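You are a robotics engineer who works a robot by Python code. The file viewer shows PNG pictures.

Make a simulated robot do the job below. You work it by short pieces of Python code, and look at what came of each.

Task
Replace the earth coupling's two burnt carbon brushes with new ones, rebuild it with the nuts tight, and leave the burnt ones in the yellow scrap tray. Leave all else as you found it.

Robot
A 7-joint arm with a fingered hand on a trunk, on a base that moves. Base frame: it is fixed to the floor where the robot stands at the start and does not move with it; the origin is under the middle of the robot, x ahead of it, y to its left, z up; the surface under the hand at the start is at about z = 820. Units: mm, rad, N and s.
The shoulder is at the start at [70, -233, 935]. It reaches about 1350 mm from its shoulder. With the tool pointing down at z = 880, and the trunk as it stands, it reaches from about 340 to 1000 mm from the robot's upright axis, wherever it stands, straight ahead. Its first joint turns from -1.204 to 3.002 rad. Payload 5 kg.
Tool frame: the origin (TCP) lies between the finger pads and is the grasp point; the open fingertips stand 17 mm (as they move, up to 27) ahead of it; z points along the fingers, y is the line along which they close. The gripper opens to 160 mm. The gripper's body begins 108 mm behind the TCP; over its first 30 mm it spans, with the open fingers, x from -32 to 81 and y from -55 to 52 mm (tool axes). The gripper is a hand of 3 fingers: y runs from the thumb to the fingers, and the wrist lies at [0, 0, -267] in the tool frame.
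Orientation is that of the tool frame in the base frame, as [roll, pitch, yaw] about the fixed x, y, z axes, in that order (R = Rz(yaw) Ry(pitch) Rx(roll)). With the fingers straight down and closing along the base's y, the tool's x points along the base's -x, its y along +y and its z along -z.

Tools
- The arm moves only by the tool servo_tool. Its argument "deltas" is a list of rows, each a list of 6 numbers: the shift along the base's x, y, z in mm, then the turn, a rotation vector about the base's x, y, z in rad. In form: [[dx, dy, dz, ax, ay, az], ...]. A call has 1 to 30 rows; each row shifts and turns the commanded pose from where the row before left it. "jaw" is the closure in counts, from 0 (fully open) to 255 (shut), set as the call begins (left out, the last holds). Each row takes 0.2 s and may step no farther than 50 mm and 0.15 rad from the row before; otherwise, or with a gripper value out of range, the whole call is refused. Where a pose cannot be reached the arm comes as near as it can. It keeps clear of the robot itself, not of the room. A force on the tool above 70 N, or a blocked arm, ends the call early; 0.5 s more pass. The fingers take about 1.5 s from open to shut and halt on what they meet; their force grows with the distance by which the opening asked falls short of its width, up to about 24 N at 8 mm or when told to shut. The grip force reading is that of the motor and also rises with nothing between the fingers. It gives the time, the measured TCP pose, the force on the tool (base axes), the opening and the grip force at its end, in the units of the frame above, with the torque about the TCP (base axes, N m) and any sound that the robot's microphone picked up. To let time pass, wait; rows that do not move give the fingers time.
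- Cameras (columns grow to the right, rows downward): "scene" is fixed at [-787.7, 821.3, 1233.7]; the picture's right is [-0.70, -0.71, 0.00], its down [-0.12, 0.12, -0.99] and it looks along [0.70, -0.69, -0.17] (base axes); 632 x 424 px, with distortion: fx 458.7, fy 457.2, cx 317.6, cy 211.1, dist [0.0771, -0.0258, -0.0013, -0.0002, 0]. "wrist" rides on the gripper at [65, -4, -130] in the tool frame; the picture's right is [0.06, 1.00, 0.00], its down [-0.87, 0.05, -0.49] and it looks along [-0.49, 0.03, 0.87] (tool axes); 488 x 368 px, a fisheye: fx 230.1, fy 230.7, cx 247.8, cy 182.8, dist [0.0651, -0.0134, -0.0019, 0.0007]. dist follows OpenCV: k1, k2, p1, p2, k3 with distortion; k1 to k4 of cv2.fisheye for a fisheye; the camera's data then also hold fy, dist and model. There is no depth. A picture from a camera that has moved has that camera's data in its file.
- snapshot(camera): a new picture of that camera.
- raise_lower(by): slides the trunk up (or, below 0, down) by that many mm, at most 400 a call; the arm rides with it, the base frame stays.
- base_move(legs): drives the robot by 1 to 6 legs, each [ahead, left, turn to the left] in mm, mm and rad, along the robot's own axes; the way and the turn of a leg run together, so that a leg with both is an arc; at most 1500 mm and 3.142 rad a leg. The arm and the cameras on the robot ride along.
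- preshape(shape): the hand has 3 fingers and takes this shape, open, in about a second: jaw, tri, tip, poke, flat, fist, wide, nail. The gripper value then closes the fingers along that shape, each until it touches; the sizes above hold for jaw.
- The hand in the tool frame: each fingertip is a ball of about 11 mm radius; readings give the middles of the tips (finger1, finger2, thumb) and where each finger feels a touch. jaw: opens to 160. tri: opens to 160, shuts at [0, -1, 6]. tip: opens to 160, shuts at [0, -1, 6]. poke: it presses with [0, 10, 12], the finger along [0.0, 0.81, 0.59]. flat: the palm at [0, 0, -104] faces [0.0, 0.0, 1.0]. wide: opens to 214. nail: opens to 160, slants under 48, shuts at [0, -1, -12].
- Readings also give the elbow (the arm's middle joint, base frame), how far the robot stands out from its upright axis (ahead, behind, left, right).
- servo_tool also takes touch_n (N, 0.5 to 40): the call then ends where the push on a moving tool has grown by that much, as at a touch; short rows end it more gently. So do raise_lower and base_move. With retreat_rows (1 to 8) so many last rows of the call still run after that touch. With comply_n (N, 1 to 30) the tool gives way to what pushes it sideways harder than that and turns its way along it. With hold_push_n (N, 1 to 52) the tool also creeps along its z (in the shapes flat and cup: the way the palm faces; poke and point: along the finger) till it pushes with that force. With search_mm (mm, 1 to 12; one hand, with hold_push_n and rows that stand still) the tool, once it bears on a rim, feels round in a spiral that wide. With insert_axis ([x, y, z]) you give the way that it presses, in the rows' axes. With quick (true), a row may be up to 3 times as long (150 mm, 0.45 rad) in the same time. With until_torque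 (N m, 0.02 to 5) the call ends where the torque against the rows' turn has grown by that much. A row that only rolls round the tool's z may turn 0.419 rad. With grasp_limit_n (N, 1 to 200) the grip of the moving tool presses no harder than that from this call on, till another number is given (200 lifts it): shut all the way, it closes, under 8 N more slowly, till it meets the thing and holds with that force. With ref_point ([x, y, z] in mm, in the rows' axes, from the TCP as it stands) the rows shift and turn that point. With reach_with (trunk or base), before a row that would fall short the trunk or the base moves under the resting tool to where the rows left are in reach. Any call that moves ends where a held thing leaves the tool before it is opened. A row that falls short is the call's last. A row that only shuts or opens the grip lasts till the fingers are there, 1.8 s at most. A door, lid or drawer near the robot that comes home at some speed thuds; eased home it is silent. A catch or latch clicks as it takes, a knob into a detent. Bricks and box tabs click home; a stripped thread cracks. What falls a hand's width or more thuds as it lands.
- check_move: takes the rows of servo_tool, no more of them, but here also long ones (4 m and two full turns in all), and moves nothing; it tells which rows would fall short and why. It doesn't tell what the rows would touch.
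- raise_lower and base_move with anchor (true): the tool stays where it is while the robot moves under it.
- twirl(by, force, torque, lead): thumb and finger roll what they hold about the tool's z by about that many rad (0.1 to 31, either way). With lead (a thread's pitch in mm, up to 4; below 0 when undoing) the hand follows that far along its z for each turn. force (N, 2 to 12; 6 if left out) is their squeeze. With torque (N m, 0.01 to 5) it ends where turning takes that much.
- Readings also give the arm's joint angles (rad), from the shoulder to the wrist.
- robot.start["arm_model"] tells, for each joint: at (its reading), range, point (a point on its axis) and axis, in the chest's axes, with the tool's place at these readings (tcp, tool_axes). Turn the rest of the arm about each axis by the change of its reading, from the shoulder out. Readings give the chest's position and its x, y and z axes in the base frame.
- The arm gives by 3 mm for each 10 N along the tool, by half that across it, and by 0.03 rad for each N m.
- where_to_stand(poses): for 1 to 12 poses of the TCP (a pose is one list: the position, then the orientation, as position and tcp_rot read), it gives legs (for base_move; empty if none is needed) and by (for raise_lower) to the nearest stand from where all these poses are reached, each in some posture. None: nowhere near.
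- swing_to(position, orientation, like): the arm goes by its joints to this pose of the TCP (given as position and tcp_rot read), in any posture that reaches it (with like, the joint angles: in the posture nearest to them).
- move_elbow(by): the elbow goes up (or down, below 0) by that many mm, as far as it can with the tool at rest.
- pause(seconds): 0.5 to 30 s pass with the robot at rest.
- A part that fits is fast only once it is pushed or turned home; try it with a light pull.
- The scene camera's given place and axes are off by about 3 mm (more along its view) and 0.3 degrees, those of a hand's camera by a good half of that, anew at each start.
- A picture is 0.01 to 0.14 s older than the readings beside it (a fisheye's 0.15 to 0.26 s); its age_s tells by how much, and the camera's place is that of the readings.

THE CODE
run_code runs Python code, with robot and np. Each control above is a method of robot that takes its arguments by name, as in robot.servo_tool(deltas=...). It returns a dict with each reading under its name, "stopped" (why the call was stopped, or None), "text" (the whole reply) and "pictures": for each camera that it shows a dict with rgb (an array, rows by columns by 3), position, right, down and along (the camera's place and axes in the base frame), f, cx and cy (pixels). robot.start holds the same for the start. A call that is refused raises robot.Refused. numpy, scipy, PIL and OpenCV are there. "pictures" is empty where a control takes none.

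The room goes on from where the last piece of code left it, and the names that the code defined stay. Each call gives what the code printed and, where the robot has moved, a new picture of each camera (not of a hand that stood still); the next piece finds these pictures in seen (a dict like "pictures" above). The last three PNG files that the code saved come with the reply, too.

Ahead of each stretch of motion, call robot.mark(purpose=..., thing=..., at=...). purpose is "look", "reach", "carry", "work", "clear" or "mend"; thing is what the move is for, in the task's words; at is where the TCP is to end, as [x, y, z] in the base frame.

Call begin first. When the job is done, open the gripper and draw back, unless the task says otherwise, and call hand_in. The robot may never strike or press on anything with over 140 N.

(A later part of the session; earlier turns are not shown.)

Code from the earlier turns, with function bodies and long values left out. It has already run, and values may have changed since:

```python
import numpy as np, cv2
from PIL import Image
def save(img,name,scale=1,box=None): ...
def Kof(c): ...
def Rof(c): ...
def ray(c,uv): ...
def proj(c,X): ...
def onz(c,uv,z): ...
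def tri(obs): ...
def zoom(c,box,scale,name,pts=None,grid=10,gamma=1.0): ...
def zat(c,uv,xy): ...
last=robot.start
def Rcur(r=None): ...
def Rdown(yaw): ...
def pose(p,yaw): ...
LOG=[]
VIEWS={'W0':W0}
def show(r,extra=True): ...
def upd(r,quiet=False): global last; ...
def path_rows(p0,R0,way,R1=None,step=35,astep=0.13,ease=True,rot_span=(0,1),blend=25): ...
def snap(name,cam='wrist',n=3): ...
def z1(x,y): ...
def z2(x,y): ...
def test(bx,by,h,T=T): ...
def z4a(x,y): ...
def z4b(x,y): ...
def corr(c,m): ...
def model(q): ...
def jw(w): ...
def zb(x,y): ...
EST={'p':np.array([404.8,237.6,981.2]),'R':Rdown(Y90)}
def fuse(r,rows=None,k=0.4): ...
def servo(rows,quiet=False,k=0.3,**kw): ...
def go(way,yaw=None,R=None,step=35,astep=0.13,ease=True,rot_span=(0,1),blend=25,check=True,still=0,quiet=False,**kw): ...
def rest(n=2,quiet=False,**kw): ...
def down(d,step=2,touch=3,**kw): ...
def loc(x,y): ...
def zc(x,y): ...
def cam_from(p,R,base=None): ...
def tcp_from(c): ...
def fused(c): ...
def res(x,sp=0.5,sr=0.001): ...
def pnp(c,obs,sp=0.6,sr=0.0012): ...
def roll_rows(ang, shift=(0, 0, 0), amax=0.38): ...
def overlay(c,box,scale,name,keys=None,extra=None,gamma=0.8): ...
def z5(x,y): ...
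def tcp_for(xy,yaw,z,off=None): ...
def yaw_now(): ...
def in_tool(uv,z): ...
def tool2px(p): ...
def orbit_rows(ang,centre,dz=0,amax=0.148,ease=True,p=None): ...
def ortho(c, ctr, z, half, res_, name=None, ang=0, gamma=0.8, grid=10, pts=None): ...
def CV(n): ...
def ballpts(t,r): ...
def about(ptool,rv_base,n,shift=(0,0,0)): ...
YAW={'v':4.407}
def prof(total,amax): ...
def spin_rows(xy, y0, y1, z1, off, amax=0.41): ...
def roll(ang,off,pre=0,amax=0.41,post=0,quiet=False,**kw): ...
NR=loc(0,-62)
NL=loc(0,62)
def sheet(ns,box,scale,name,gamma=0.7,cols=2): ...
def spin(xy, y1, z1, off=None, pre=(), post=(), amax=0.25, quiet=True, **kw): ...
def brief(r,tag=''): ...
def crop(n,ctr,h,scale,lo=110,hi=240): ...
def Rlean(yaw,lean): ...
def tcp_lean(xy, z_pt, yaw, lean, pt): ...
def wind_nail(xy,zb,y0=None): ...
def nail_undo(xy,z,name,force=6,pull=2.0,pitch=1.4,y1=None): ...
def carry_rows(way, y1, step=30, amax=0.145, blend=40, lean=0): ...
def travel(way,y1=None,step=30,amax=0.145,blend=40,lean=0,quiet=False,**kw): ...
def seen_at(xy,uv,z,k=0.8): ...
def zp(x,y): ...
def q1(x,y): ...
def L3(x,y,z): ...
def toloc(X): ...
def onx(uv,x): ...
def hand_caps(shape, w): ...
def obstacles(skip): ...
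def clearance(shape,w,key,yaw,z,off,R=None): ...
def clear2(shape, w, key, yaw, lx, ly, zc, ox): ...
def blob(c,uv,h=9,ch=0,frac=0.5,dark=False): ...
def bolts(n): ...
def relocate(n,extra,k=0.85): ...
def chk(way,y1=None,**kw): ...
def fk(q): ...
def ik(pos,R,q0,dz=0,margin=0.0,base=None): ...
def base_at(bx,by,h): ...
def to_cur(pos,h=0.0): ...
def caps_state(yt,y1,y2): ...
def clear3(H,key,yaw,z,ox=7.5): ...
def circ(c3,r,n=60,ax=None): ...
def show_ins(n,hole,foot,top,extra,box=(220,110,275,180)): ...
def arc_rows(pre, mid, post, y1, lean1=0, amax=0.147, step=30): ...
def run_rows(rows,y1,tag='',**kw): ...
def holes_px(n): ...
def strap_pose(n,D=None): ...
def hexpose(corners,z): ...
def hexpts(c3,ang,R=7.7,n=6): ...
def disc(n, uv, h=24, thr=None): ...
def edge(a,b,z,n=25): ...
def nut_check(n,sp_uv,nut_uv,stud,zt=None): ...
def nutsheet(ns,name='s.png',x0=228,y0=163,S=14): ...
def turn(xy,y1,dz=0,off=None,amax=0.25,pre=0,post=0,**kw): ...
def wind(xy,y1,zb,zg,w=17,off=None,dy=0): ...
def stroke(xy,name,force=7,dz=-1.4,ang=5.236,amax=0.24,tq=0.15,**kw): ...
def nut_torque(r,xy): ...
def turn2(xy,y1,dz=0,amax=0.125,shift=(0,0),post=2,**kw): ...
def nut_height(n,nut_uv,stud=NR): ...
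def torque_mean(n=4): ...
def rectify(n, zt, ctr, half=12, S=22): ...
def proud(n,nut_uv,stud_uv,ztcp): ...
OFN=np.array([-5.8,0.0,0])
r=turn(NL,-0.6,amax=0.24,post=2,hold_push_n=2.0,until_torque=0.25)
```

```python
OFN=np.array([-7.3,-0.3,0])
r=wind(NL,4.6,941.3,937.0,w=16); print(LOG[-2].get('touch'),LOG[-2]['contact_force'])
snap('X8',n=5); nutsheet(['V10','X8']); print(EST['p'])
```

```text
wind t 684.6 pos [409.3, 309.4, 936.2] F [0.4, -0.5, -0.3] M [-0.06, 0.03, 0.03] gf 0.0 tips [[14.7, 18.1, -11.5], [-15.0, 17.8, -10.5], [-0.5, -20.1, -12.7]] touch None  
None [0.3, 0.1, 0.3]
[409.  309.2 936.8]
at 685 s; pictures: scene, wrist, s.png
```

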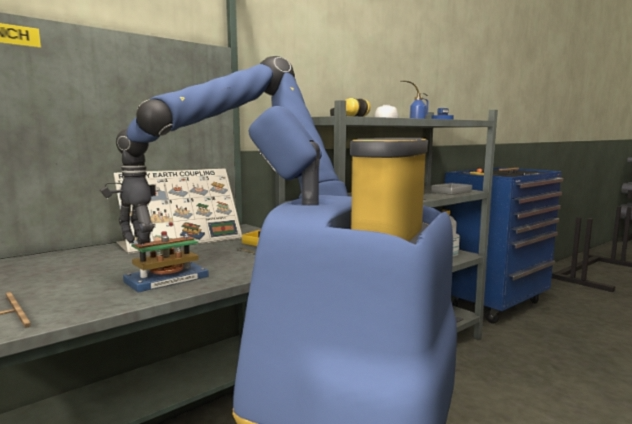

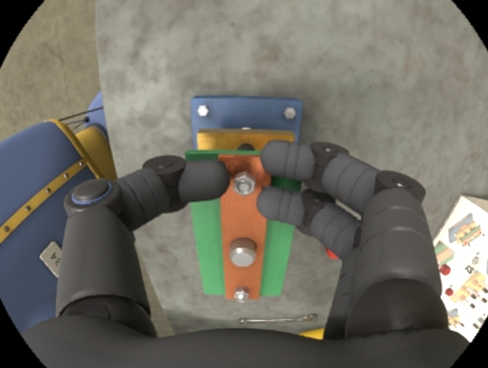

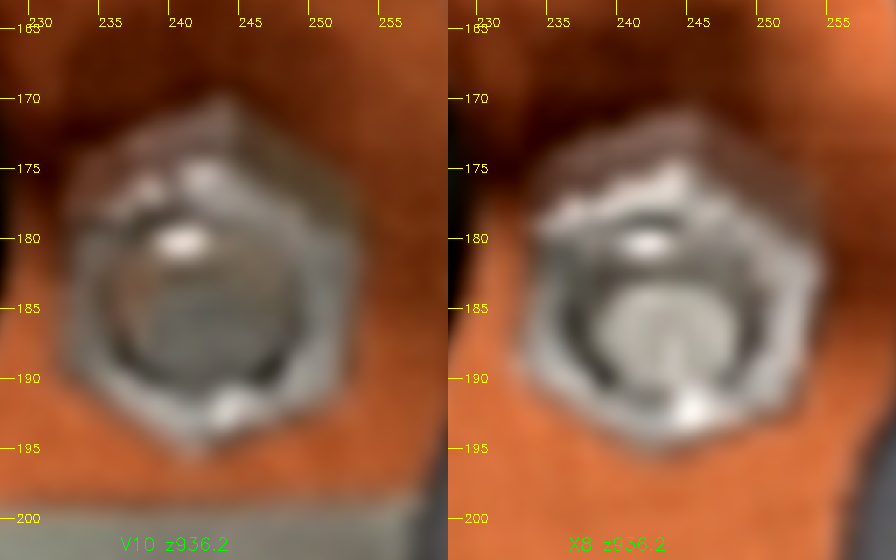

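```python
r=stroke(NL,'X9',dz=-1.0)
assert not r['stopped']
r=wind(NL,4.6,941.0,936.0,w=16); print(LOG[-2].get('touch'),LOG[-2]['contact_force'])
snap('X10',n=5); nutsheet(['X8','X9b','X10']); print(EST['p'])
```

```text
pinch t 686.3 pos [408.6, 309.1, 937.0] F [2.2, -1.2, 1.3] M [0.0, 0.0, 0.01] gf 6.7 tips [[14.5, 8.4, -13.1], [-15.5, 13.5, -11.4], [-0.1, -14.0, -12.5]] touch [None, [-9.9, 6.1, -1.9], [-6.3, -7.1, -2.8]]  
yaw -0.64 t 692.1 pos [402.5, 306.1, 935.6] F [-0.4, 0.0, 0.5] M [0.0, -0.01, 0.0] gf 3.1 tips [[14.5, 8.4, -13.1], [-15.5, 13.5, -11.4], [0.0, -15.2, -12.2]] touch [None, [-8.8, 5.6, -1.4], [-6.9, -7.3, -1.4]]  
   mean [-0.75, -0.05, 0.19] None []
wind t 698.9 pos [409.0, 310.2, 937.6] F [1.3, 0.1, 0.3] M [-0.02, -0.02, -0.01] gf 0.1 tips [[14.6, 18.1, -11.4], [-15.1, 18.5, -11.8], [-0.2, -19.6, -13.0]] touch None  
None [0.3, 0.5, 0.7]
[408.9 309.5 936.5]
at 699 s; pictures: scene, wrist, s.png
```

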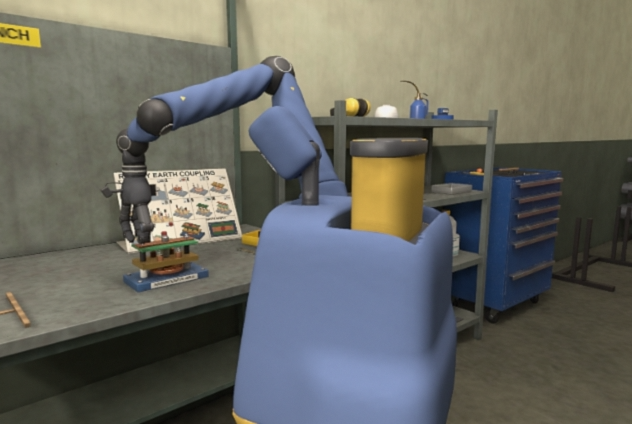

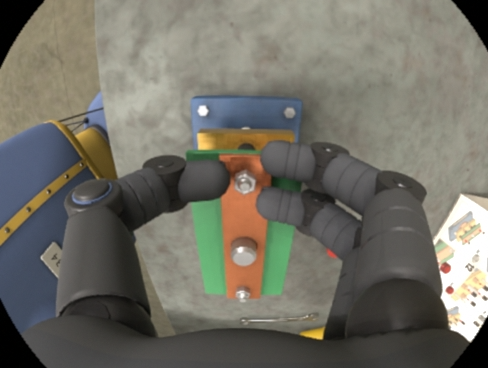

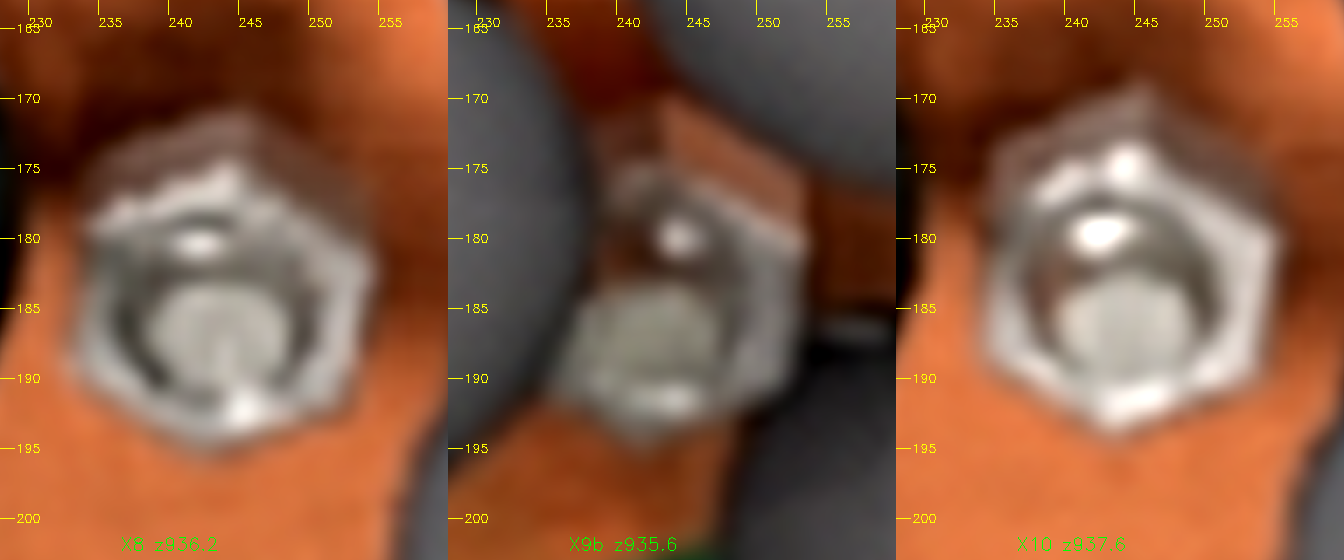

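```python
d=EST['R'].apply([0,0.6,0]); r=servo([[d[0],d[1],-1.2,0,0,0]],True)
r=stroke(NL,'X11',force=8,dz=-1.1)
assert not r['stopped']
r=wind(NL,4.6,941.0,934.2,w=16); print(LOG[-2].get('touch'),LOG[-2]['contact_force'])
snap('X12',n=5); nutsheet(['X10','X11b','X12']); print(EST['p'])
```

```text
pinch t 701.0 pos [407.7, 310.8, 937.4] F [-0.7, 0.8, 0.7] M [-0.05, -0.02, 0.01] gf 8.3 tips [[15.5, 7.5, -13.5], [-15.7, 13.6, -11.0], [0.4, -14.4, -13.0]] touch [None, [-10.3, 6.5, -2.6], [-7.1, -5.7, -1.8]]  
yaw -0.64 t 706.7 pos [400.6, 305.0, 936.3] F [-3.8, -1.9, 1.3] M [-0.03, -0.07, -0.04] gf 8.2 tips [[15.4, 4.9, -14.1], [-15.7, 13.6, -11.0], [-0.4, -14.6, -12.0]] touch [None, [-10.1, 6.0, -0.6], [-6.1, -6.0, -1.4]]  
   mean [-3.04, -3.17, 1.14] None []
wind t 713.8 pos [409.6, 309.1, 935.2] F [0.2, -0.3, 0.9] M [0.02, 0.0, 0.0] gf 0.1 tips [[15.0, 18.0, -12.2], [-14.5, 18.7, -12.0], [0.8, -20.1, -13.3]] touch None  
None [0.2, -0.7, 0.1]
[409.1 309.1 934.5]
at 714 s; pictures: scene, wrist, s.png
```

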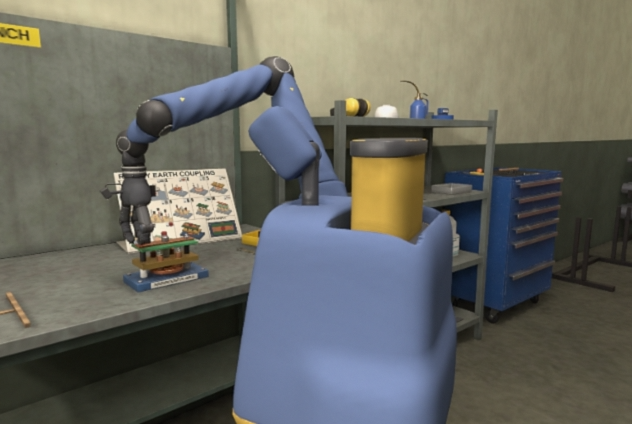

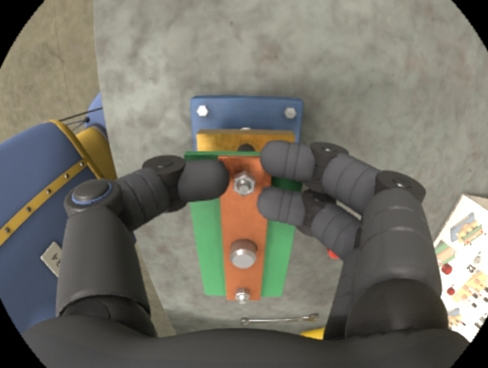

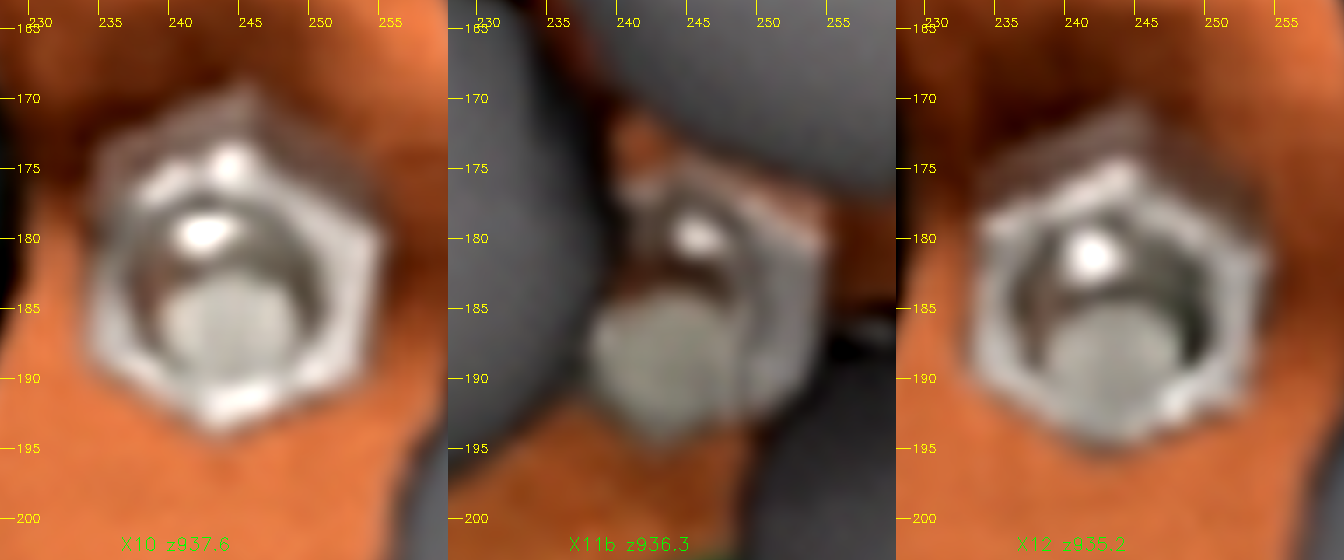

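```python
r=stroke(NL,'X13',force=10,dz=-1.2,tq=0.13)
assert not r['stopped']
r=wind(NL,4.6,941.0,933.0,w=16); print(LOG[-2].get('touch'),LOG[-2]['contact_force'])
snap('X14',n=5); nutsheet(['X12','X13b','X14']); print(EST['p'])
```

```text
pinch t 715.4 pos [409.4, 309.1, 935.5] F [-0.1, -0.5, 1.6] M [0.0, 0.0, -0.01] gf 4.6 tips [[15.6, 8.4, -13.2], [-14.2, 13.1, -10.4], [-0.2, -15.2, -12.9]] touch [None, [-8.8, 6.5, -1.6], [-6.8, -7.2, -2.3]]  
yaw -0.64 t 721.1 pos [401.9, 306.5, 934.3] F [-2.3, -3.7, 4.5] M [-0.07, 0.02, -0.03] gf 9.8 tips [[14.8, 6.3, -14.1], [-14.2, 13.1, -10.4], [0.3, -15.6, -12.0]] touch [None, [-9.0, 6.0, -1.1], [-6.4, -7.4, -2.2]]  
   mean [-1.37, -4.82, 4.2] None []
wind t 728.8 pos [408.1, 309.5, 932.7] F [-0.5, 0.5, 0.6] M [0.01, 0.01, 0.0] gf 0.1 tips [[15.1, 18.0, -12.3], [-15.2, 18.4, -12.1], [-0.5, -19.6, -13.6]] touch None  
None [0.3, -0.6, 0.5]
[408.7 309.3 932.9]
at 729 s; pictures: scene, wrist, s.png
```

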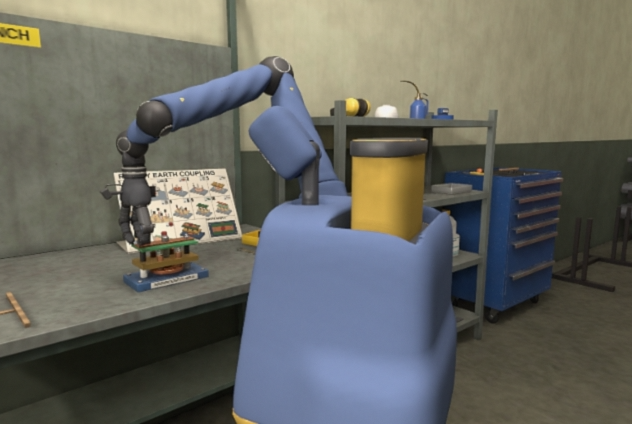

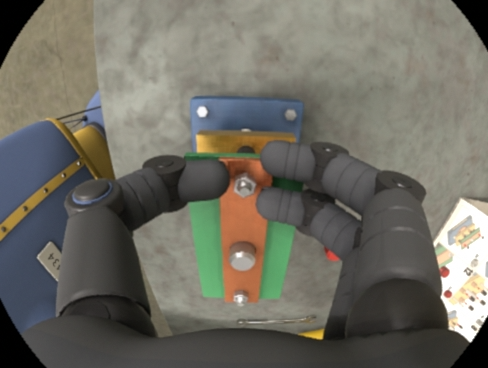

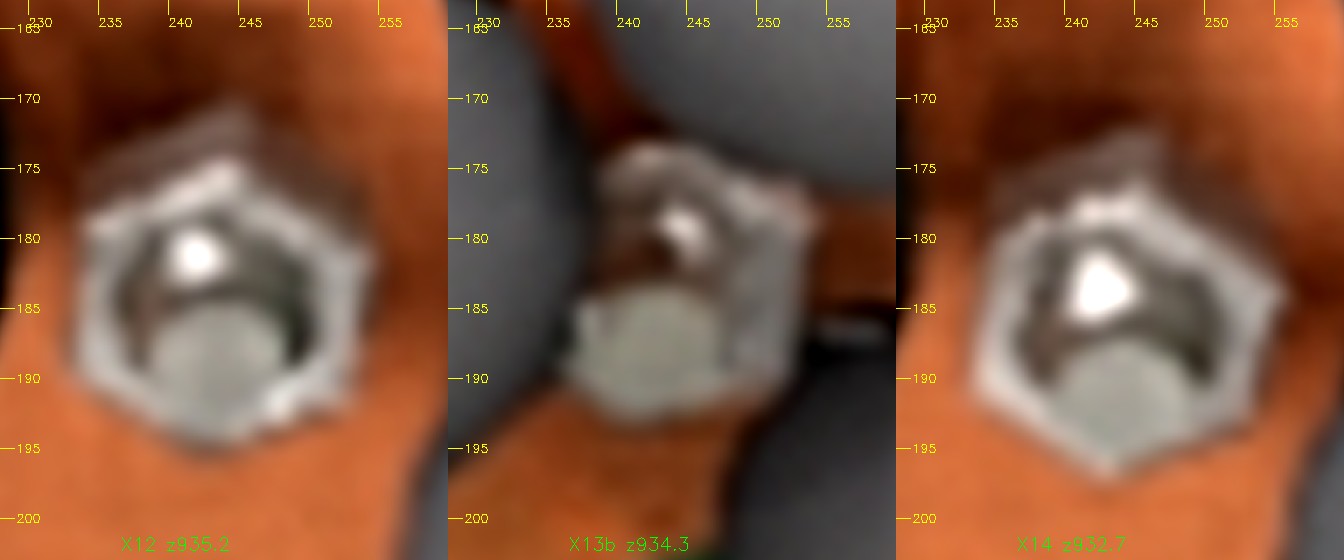

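```python
pt=in_tool((244.3,186.8),-7.6); print(pt)
d=EST['R'].apply([pt[0]+7.4,pt[1]+0.1,0])
r=servo([[d[0],d[1],0,0,0,0]],True)
r=rest(5,quiet=True,jaw=255,grasp_limit_n=200); brief(r,'pinch')
t=r.get('touch'); assert t and t[1] and t[2]
snap('X15a',n=3)
r=turn2(NL,YAW['v']-2.9,dz=-0.3,amax=0.135,until_torque=0.13)
snap('X15b',n=5); nutsheet(['X14','X15a','X15b']); print(EST['p'])
```

```text
[-8.3  0.3 -7.6]
pinch t 730.9 pos [408.0, 310.3, 934.2] F [-2.5, -0.4, 3.0] M [-0.02, -0.02, 0.01] gf 23.8 tips [[15.1, 0.3, -15.7], [-15.3, 14.3, -11.8], [0.4, -14.3, -12.9]] touch [None, [-9.3, 6.7, -1.3], [-6.6, -6.2, -1.8]]  
yaw 1.70 t 736.6 pos [409.6, 294.3, 934.4] F [0.9, -1.9, 4.6] M [0.05, 0.02, 0.02] gf 23.8 tips [[15.1, 0.3, -15.7], [-14.8, 14.4, -9.7], [-0.6, -12.3, -11.1]] touch [None, [-8.9, 7.3, -0.4], [-5.2, -6.3, -1.6]]  
   mean [1.98, -1.93, 3.02] nut torque 0.033
[408.8 294.5 933.6]
at 737 s; pictures: scene, wrist, s.png
```

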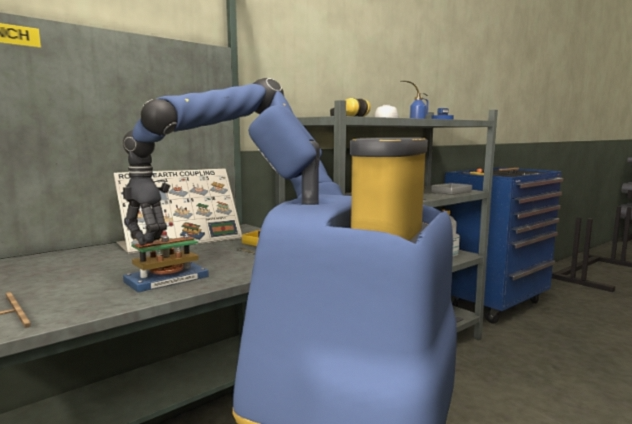

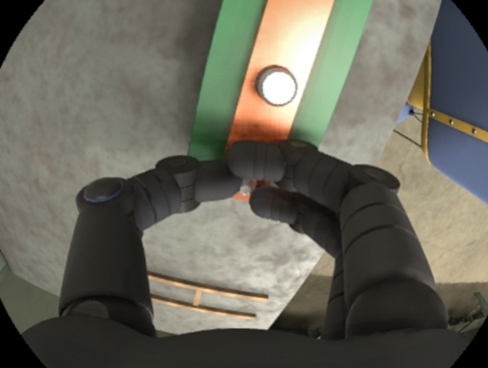

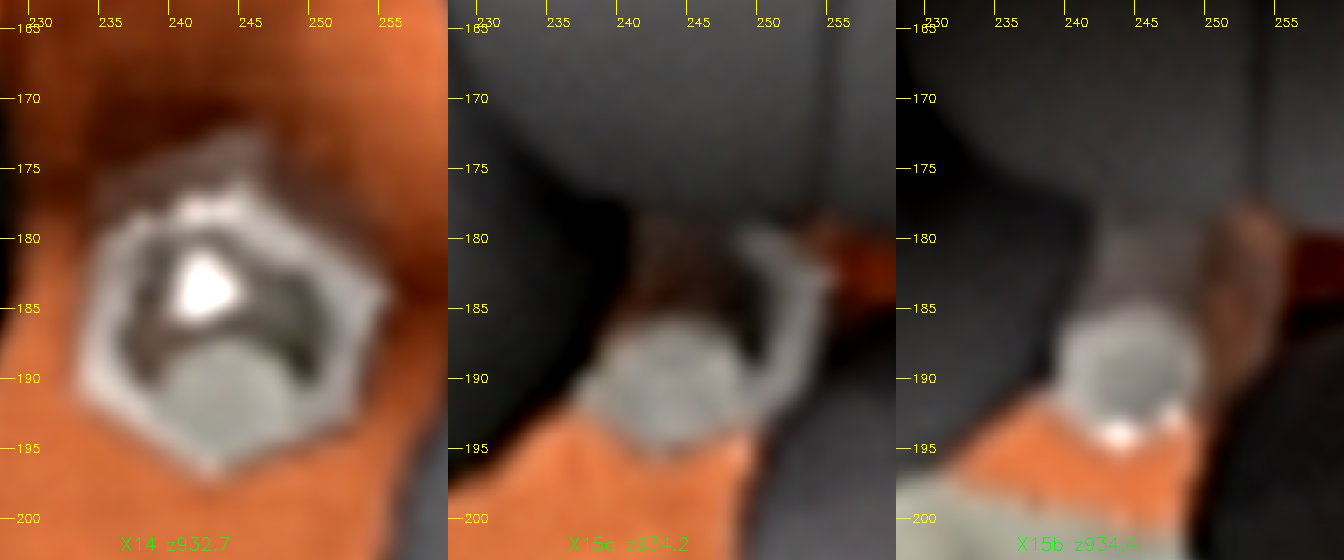

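```python
r=turn2(NL,-0.88,dz=-0.4,amax=0.11,until_torque=0.11)
torque_mean(2)
snap('X16',n=5); nutsheet(['V20','X15b','X16']); print(EST['p'],last['tcp_rot']); print([l for l in last['text'].split('\n') if 'allow' in l])
```

```text
yaw -0.88 t 742.5 pos [402.5, 307.7, 935.0] F [-6.4, -7.5, 3.6] M [0.0, 0.03, 0.07] gf 24.3 tips [[14.9, -1.6, -16.2], [-14.8, 14.4, -9.7], [0.9, -13.2, -11.8]] touch [None, [-11.8, 7.4, 0.8], [-3.7, -5.5, -0.9]]  
   mean [-6.46, -6.34, 3.2] nut torque 0.136
nut torque [np.float64(0.121), np.float64(0.149)] 0.135 F [-6.6, -6.83, 3.76] gf 23.7 [None, [-10.7, 7.3, -1.3], [-3.7, -5.5, -1.8]]
[402.9 307.6 934.4] [3.139, 0.001, 2.272]
["joints allow a turn about the tool's z of: [0.0, -6.109]"]
at 743 s; pictures: scene, wrist, s.png
```

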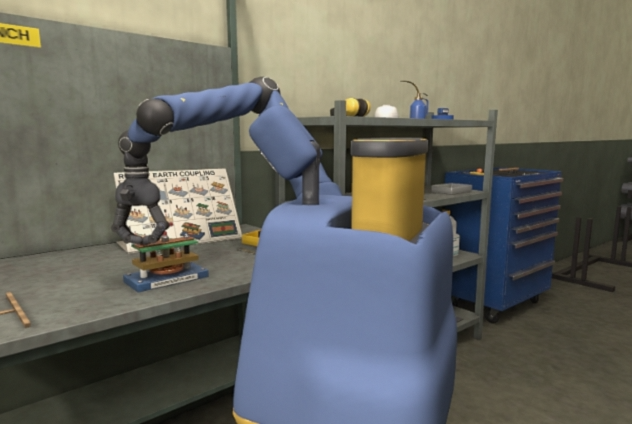

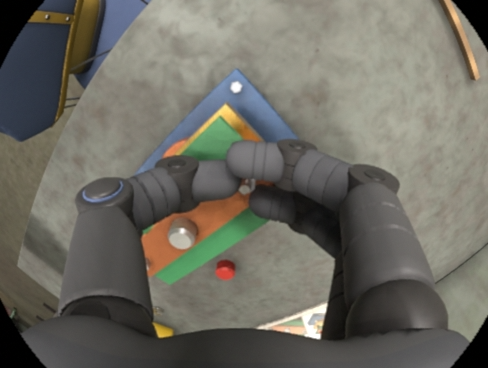

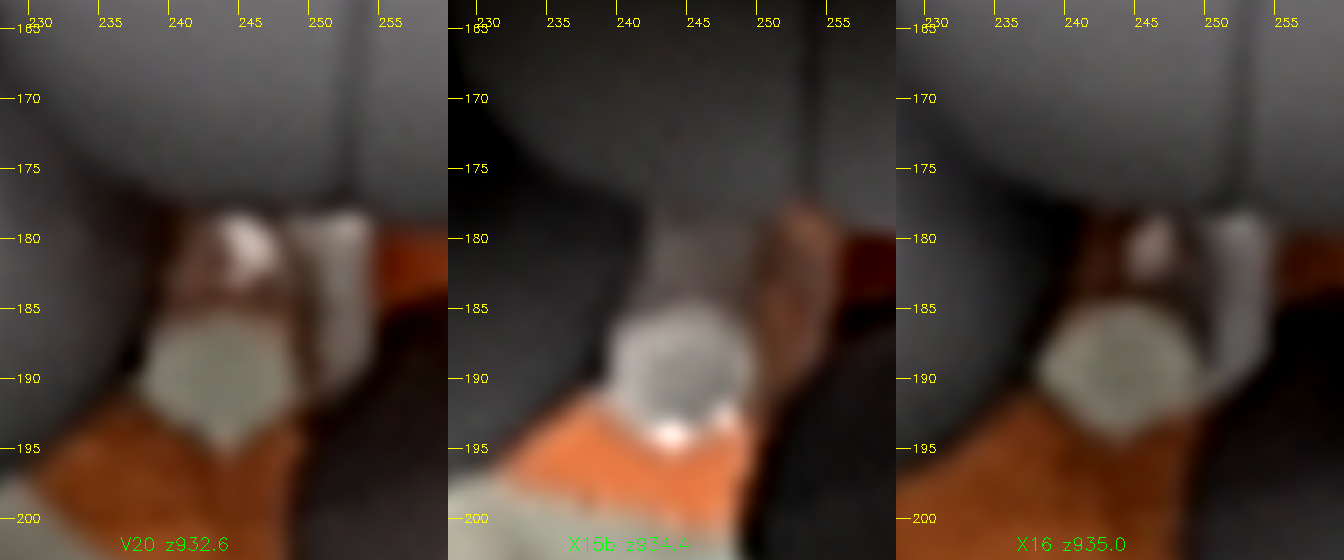

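```python
r=wind(NL,-0.85+2.094,940.0,932.4,w=15.5); print(LOG[-2].get('touch'),LOG[-2]['contact_force'])
snap('X17',n=8); nutsheet(['V21','X17']); print(EST['p'],last['tcp_rot'])
```

```text
wind t 748.5 pos [405.7, 295.6, 931.7] F [0.4, 0.4, -0.5] M [-0.06, 0.02, 0.02] gf 0.1 tips [[14.1, 17.9, -11.8], [-14.9, 19.4, -11.2], [0.1, -19.9, -12.8]] touch None  
None [0.1, -0.2, -0.2]
[405.3 295.3 932.2] [3.138, -0.002, -1.902]
at 749 s; pictures: scene, wrist, s.png
```

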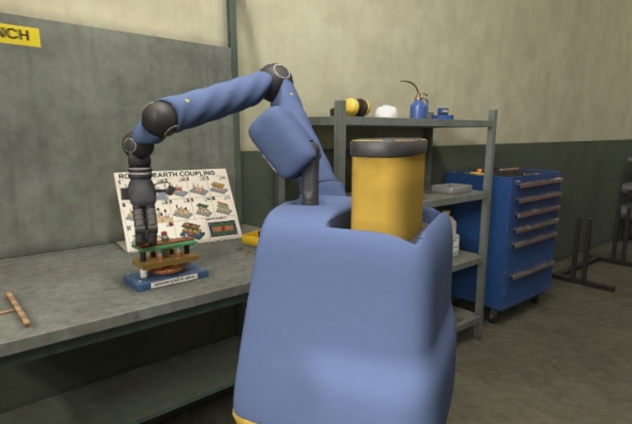

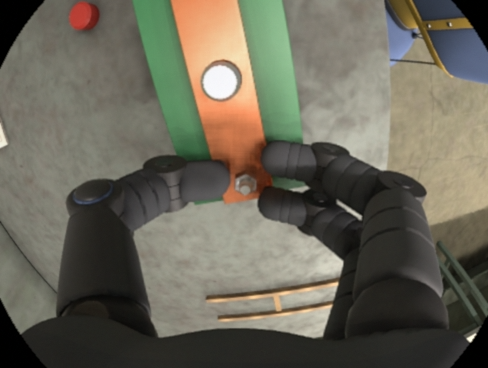

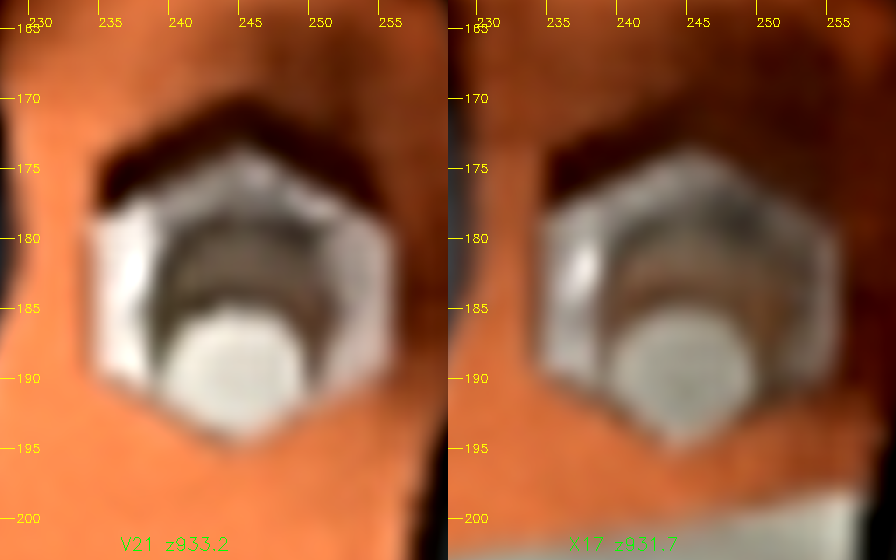

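```python
print(disc('X17',(221,80)))
pt=in_tool((245.1,184.5),-6.9); print(pt)
d=EST['R'].apply([pt[0]+7.6,pt[1]+0.1,0])
r=servo([[d[0],d[1],0,0,0,0]],True)
r=rest(5,quiet=True,jaw=255,grasp_limit_n=200); brief(r,'pinch'); print(nut_torque(r,NL))
t=r.get('touch'); assert t and t[1] and t[2]
snap('X18a',n=4)
def snug(xy,a,name):
    F=np.array(last.get('mean force') or last['contact_force'])[:2]
    r=turn2(xy,YAW['v']-a,amax=0.035,shift=tuple(np.clip(F*0.1,-0.6,0.6)),post=2,until_torque=0.35)
    snap(name,n=4); return r
r=snug(NL,0.1,'X18b'); r=snug(NL,0.08,'X18c')
nutsheet(['X18a','X18b','X18c']); print(EST['p'],last['tcp_rot'])
```

```text
(array([219.6,  81.7]), np.float64(16.56478082655217))
[-7.   0.7 -6.9]
pinch t 750.8 pos [406.4, 294.6, 932.0] F [3.5, -1.0, 3.9] M [0.06, 0.01, 0.02] gf 24.7 tips [[15.4, 1.1, -15.4], [-15.6, 15.1, -9.5], [0.0, -13.1, -12.9]] touch [None, [-10.4, 7.8, -1.0], [-2.6, -5.7, -4.0]]  
0.03
yaw 1.14 t 751.8 pos [406.4, 295.3, 932.3] F [6.0, -3.2, 7.2] M [0.03, 0.03, 0.09] gf 23.7 tips [[15.4, 1.1, -15.4], [-14.9, 14.3, -10.1], [0.0, -13.1, -12.9]] touch [None, [-9.5, 8.1, -1.3], [-1.8, -4.4, -3.0]]  
   mean [5.68, -2.94, 6.04] nut torque 0.137
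yaw 1.06 t 752.9 pos [405.9, 295.4, 932.4] F [4.7, -3.0, 4.6] M [0.04, 0.0, 0.1] gf 23.6 tips [[15.4, 1.1, -15.4], [-14.9, 14.3, -10.1], [0.0, -13.1, -12.9]] touch [None, [-9.9, 7.9, -0.8], [-1.4, -5.1, -2.5]]  
   mean [5.11, -2.52, 4.17] nut torque 0.141
[405.6 295.2 932.1] [-3.139, -0.002, -2.073]
at 753 s; pictures: scene, wrist, s.png
```

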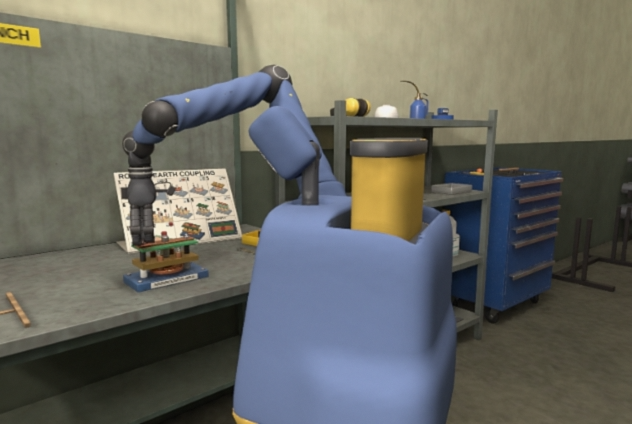

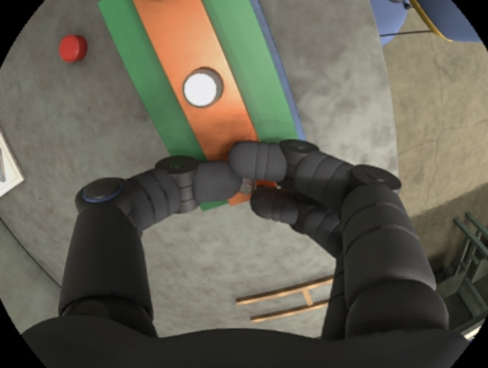

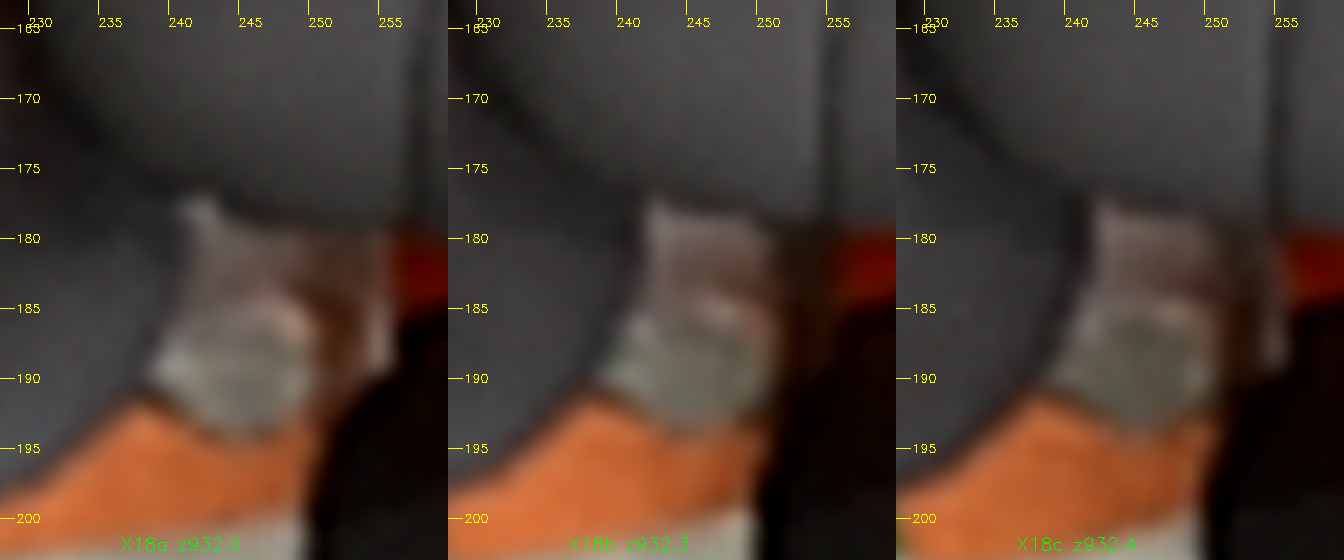

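```python
r=snug(NL,0.12,'X18d')
if nut_torque(r,NL)>0.09: r=snug(NL,0.12,'X18e')
else: VIEWS['X18e']=VIEWS['X18d']
nutsheet(['X18c','X18d','X18e']); print(EST['p'],last['tcp_rot'])
```

```text
yaw 0.94 t 754.2 pos [404.3, 296.6, 931.3] F [3.7, -1.2, 2.8] M [0.06, -0.03, 0.13] gf 23.8 tips [[15.4, 1.1, -15.4], [-14.6, 15.3, -9.5], [0.0, -13.1, -12.9]] touch [None, [-10.2, 8.5, -1.6], [-1.6, -5.4, -2.5]]  
   mean [3.08, -0.76, 4.15] nut torque 0.151
yaw 0.82 t 755.5 pos [404.4, 295.5, 932.9] F [1.5, -3.7, 3.1] M [0.07, 0.04, 0.15] gf 23.5 tips [[15.4, 1.1, -15.4], [-14.6, 15.3, -9.5], [0.0, -13.1, -12.9]] touch [None, [-10.7, 7.6, -0.6], [-2.8, -4.7, -3.5]]  
   mean [0.88, -3.37, 2.99] nut torque 0.172
[404.6 296.1 932.2] [3.138, -0.002, -2.31]
at 756 s; pictures: scene, wrist, s.png
```

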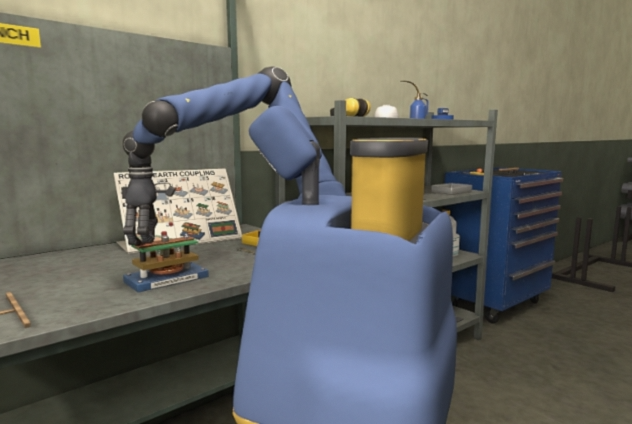

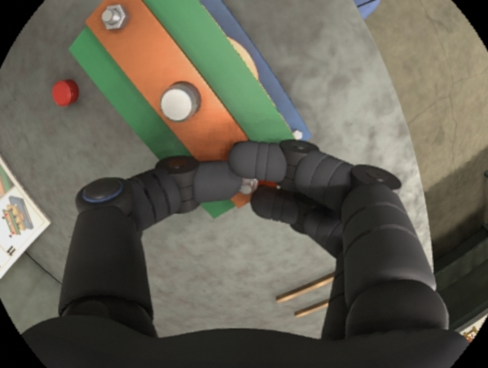

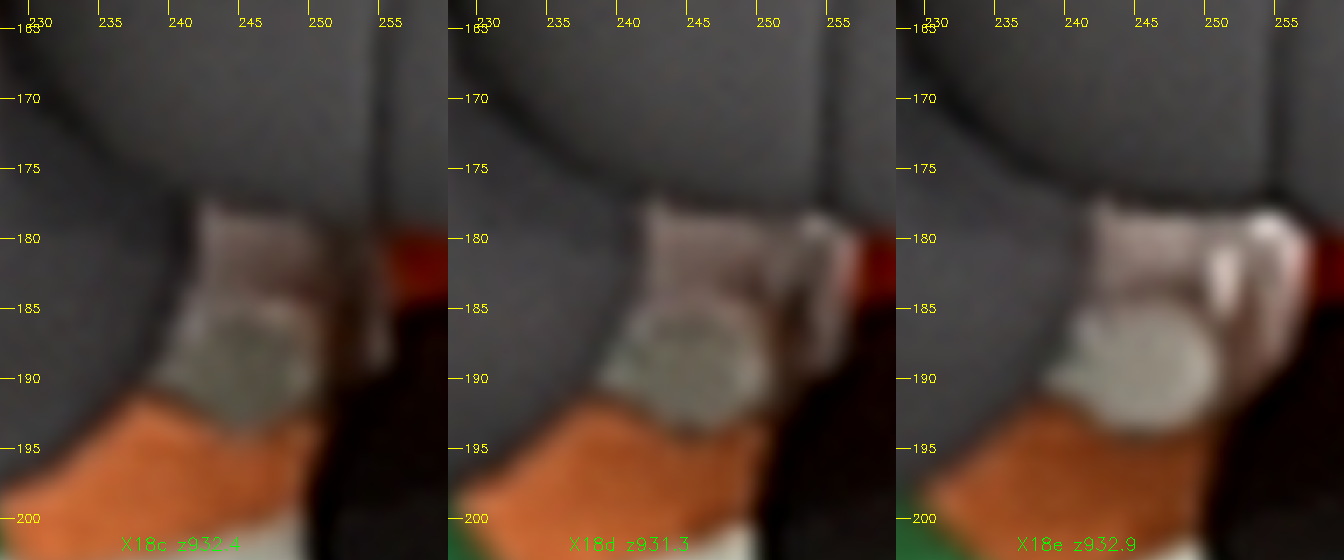

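```python
ns=[]
for i in range(3):
    r=snug(NL,0.15,'X19%d'%i); ns.append('X19%d'%i)
    tq=nut_torque(r,NL)
    if r['stopped'] or tq<0.11 or tq>0.3: break
nutsheet(ns); print(EST['p'],last['tcp_rot'])
```

```text
yaw 0.67 t 757.0 pos [404.3, 295.9, 932.9] F [-2.8, -4.6, 3.7] M [0.06, 0.03, 0.13] gf 24.4 tips [[15.1, 0.4, -16.6], [-14.6, 15.3, -9.5], [0.0, -11.9, -13.6]] touch [None, [-8.9, 8.4, 0.2], [-2.1, -5.3, -2.3]]  
   mean [-3.08, -3.51, 3.39] nut torque 0.137
yaw 0.52 t 758.5 pos [407.0, 296.0, 931.2] F [15.7, -0.8, 3.9] M [0.05, 0.02, 0.06] gf 24.2 tips [[15.1, -1.9, -17.8], [-15.2, 12.8, -10.7], [-0.6, -10.8, -12.8]] touch [None, [-9.1, 6.0, -0.3], [-0.3, -4.3, -3.0]]  
   mean [16.3, -2.1, 2.32] nut torque 0.129
yaw 0.37 t 760.0 pos [406.6, 296.2, 931.2] F [14.8, -2.8, 6.5] M [0.0, 0.03, 0.12] gf 23.6 tips [[15.1, -1.9, -17.8], [-15.2, 12.8, -10.7], [-0.6, -10.8, -12.8]] touch [None, [-9.8, 5.7, -1.2], [-0.7, -3.3, -3.2]]  
   mean [14.33, -2.19, 6.02] nut torque 0.169
[407.  296.6 931.2] [3.137, 0.004, -2.766]
at 760 s; pictures: scene, wrist, s.png
```

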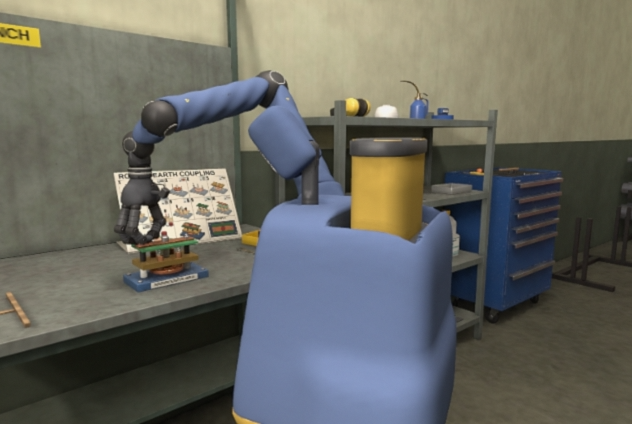

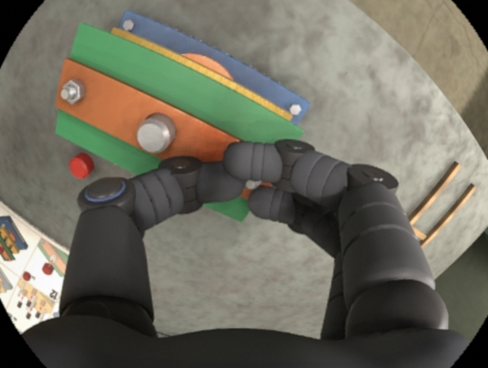

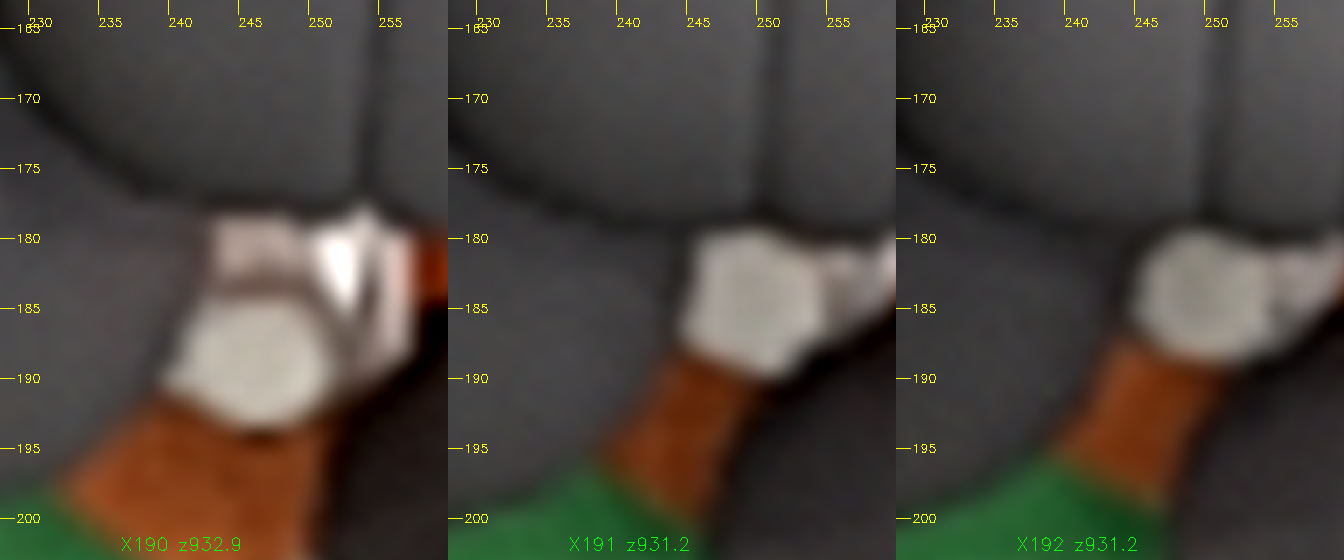

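```python
r=rest(3,quiet=True,jaw=jw(13)); brief(r)
snap('X20',n=8); print(last['tcp_rot'])
Image.fromarray(np.hstack([rectify('X14',-7.6,(244.3,186.8)),rectify('X17',-6.9,(245.1,184.5)),rectify('X20',-6.9,(247,183))])).save('s.png')
nutsheet(['X17','X20'],'s2.png')
```

```text
t 762.8 pos [406.5, 296.3, 932.5] F [1.0, 0.6, -0.7] M [0.02, 0.01, -0.03] gf 0.0 tips [[14.6, 16.9, -12.2], [-14.8, 17.8, -12.1], [-0.4, -19.5, -12.2]] touch None  
[3.132, 0.001, -2.761]
at 763 s; pictures: scene, wrist, s.png, s2.png
```

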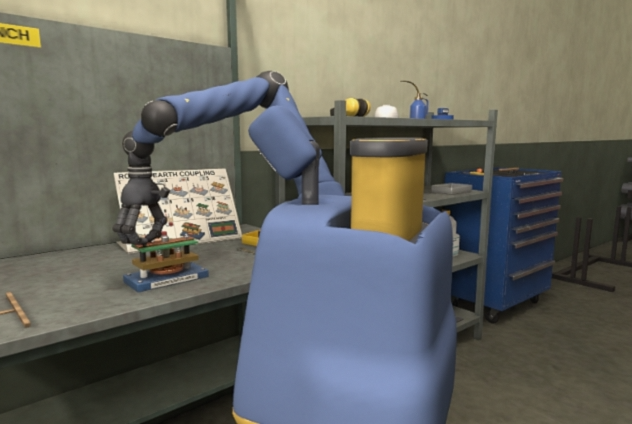

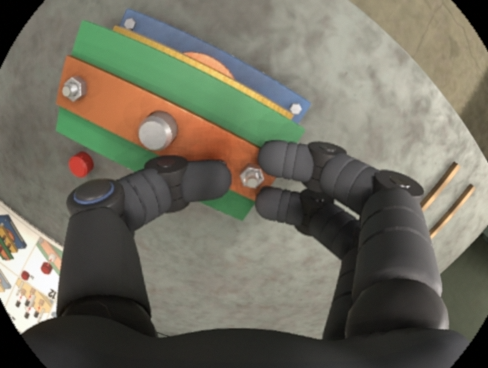

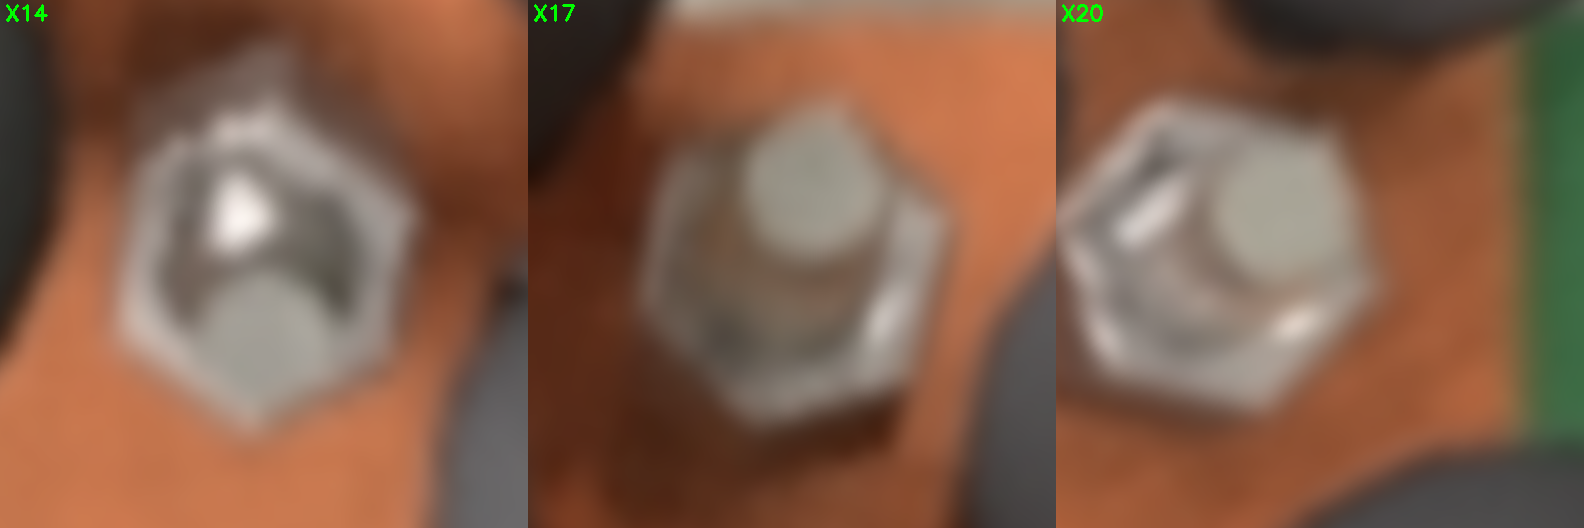

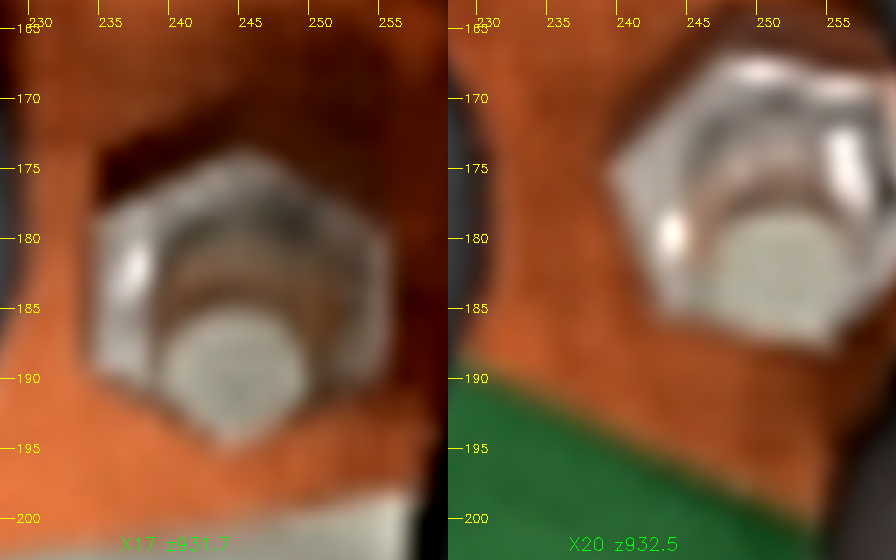

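```python
OF3=np.array([-8.2,-0.3,0]); y1=1.354+0.02
tg=tcp_for(NR,y1,934.5,OF3); p0=EST['p'].copy()
robot.mark(purpose='reach',thing='first nut',at=list(map(float,tcp_for(NR,y1,932,OF3))))
rows=arc_rows([p0+[0,0,24]],[p0+[0,-15,32],np.r_[tg[:2]+[0,15],965],np.r_[tg[:2],958]],[tg],y1,step=14)
r=run_rows(rows,y1,jaw=jw(17),touch_n=6) if False else run_rows(rows,y1,jaw=jw(17))
r=rest(2,quiet=True); brief(r)
snap('Y0',n=6); nutsheet(['V21','Y0']); print(EST['p'],last['tcp_rot'])
```

```text
t 766.9 pos [393.4, 171.1, 934.0] F [-0.3, -0.2, 0.2] M [0.0, -0.01, 0.01] gf 0.0 tips [[14.5, 18.6, -11.8], [-15.6, 18.8, -11.4], [-0.1, -19.9, -13.4]] touch None  
 t 767.3 pos [393.4, 171.1, 934.1] F [-0.4, -0.5, 0.0] M [-0.01, -0.01, 0.01] gf 0.0 tips [[14.5, 18.6, -11.8], [-15.6, 18.8, -11.4], [-0.1, -19.9, -13.4]] touch None  
[393.4 171.1 934. ] [-3.135, -0.002, -1.773]
at 767 s; pictures: scene, wrist, s.png
```

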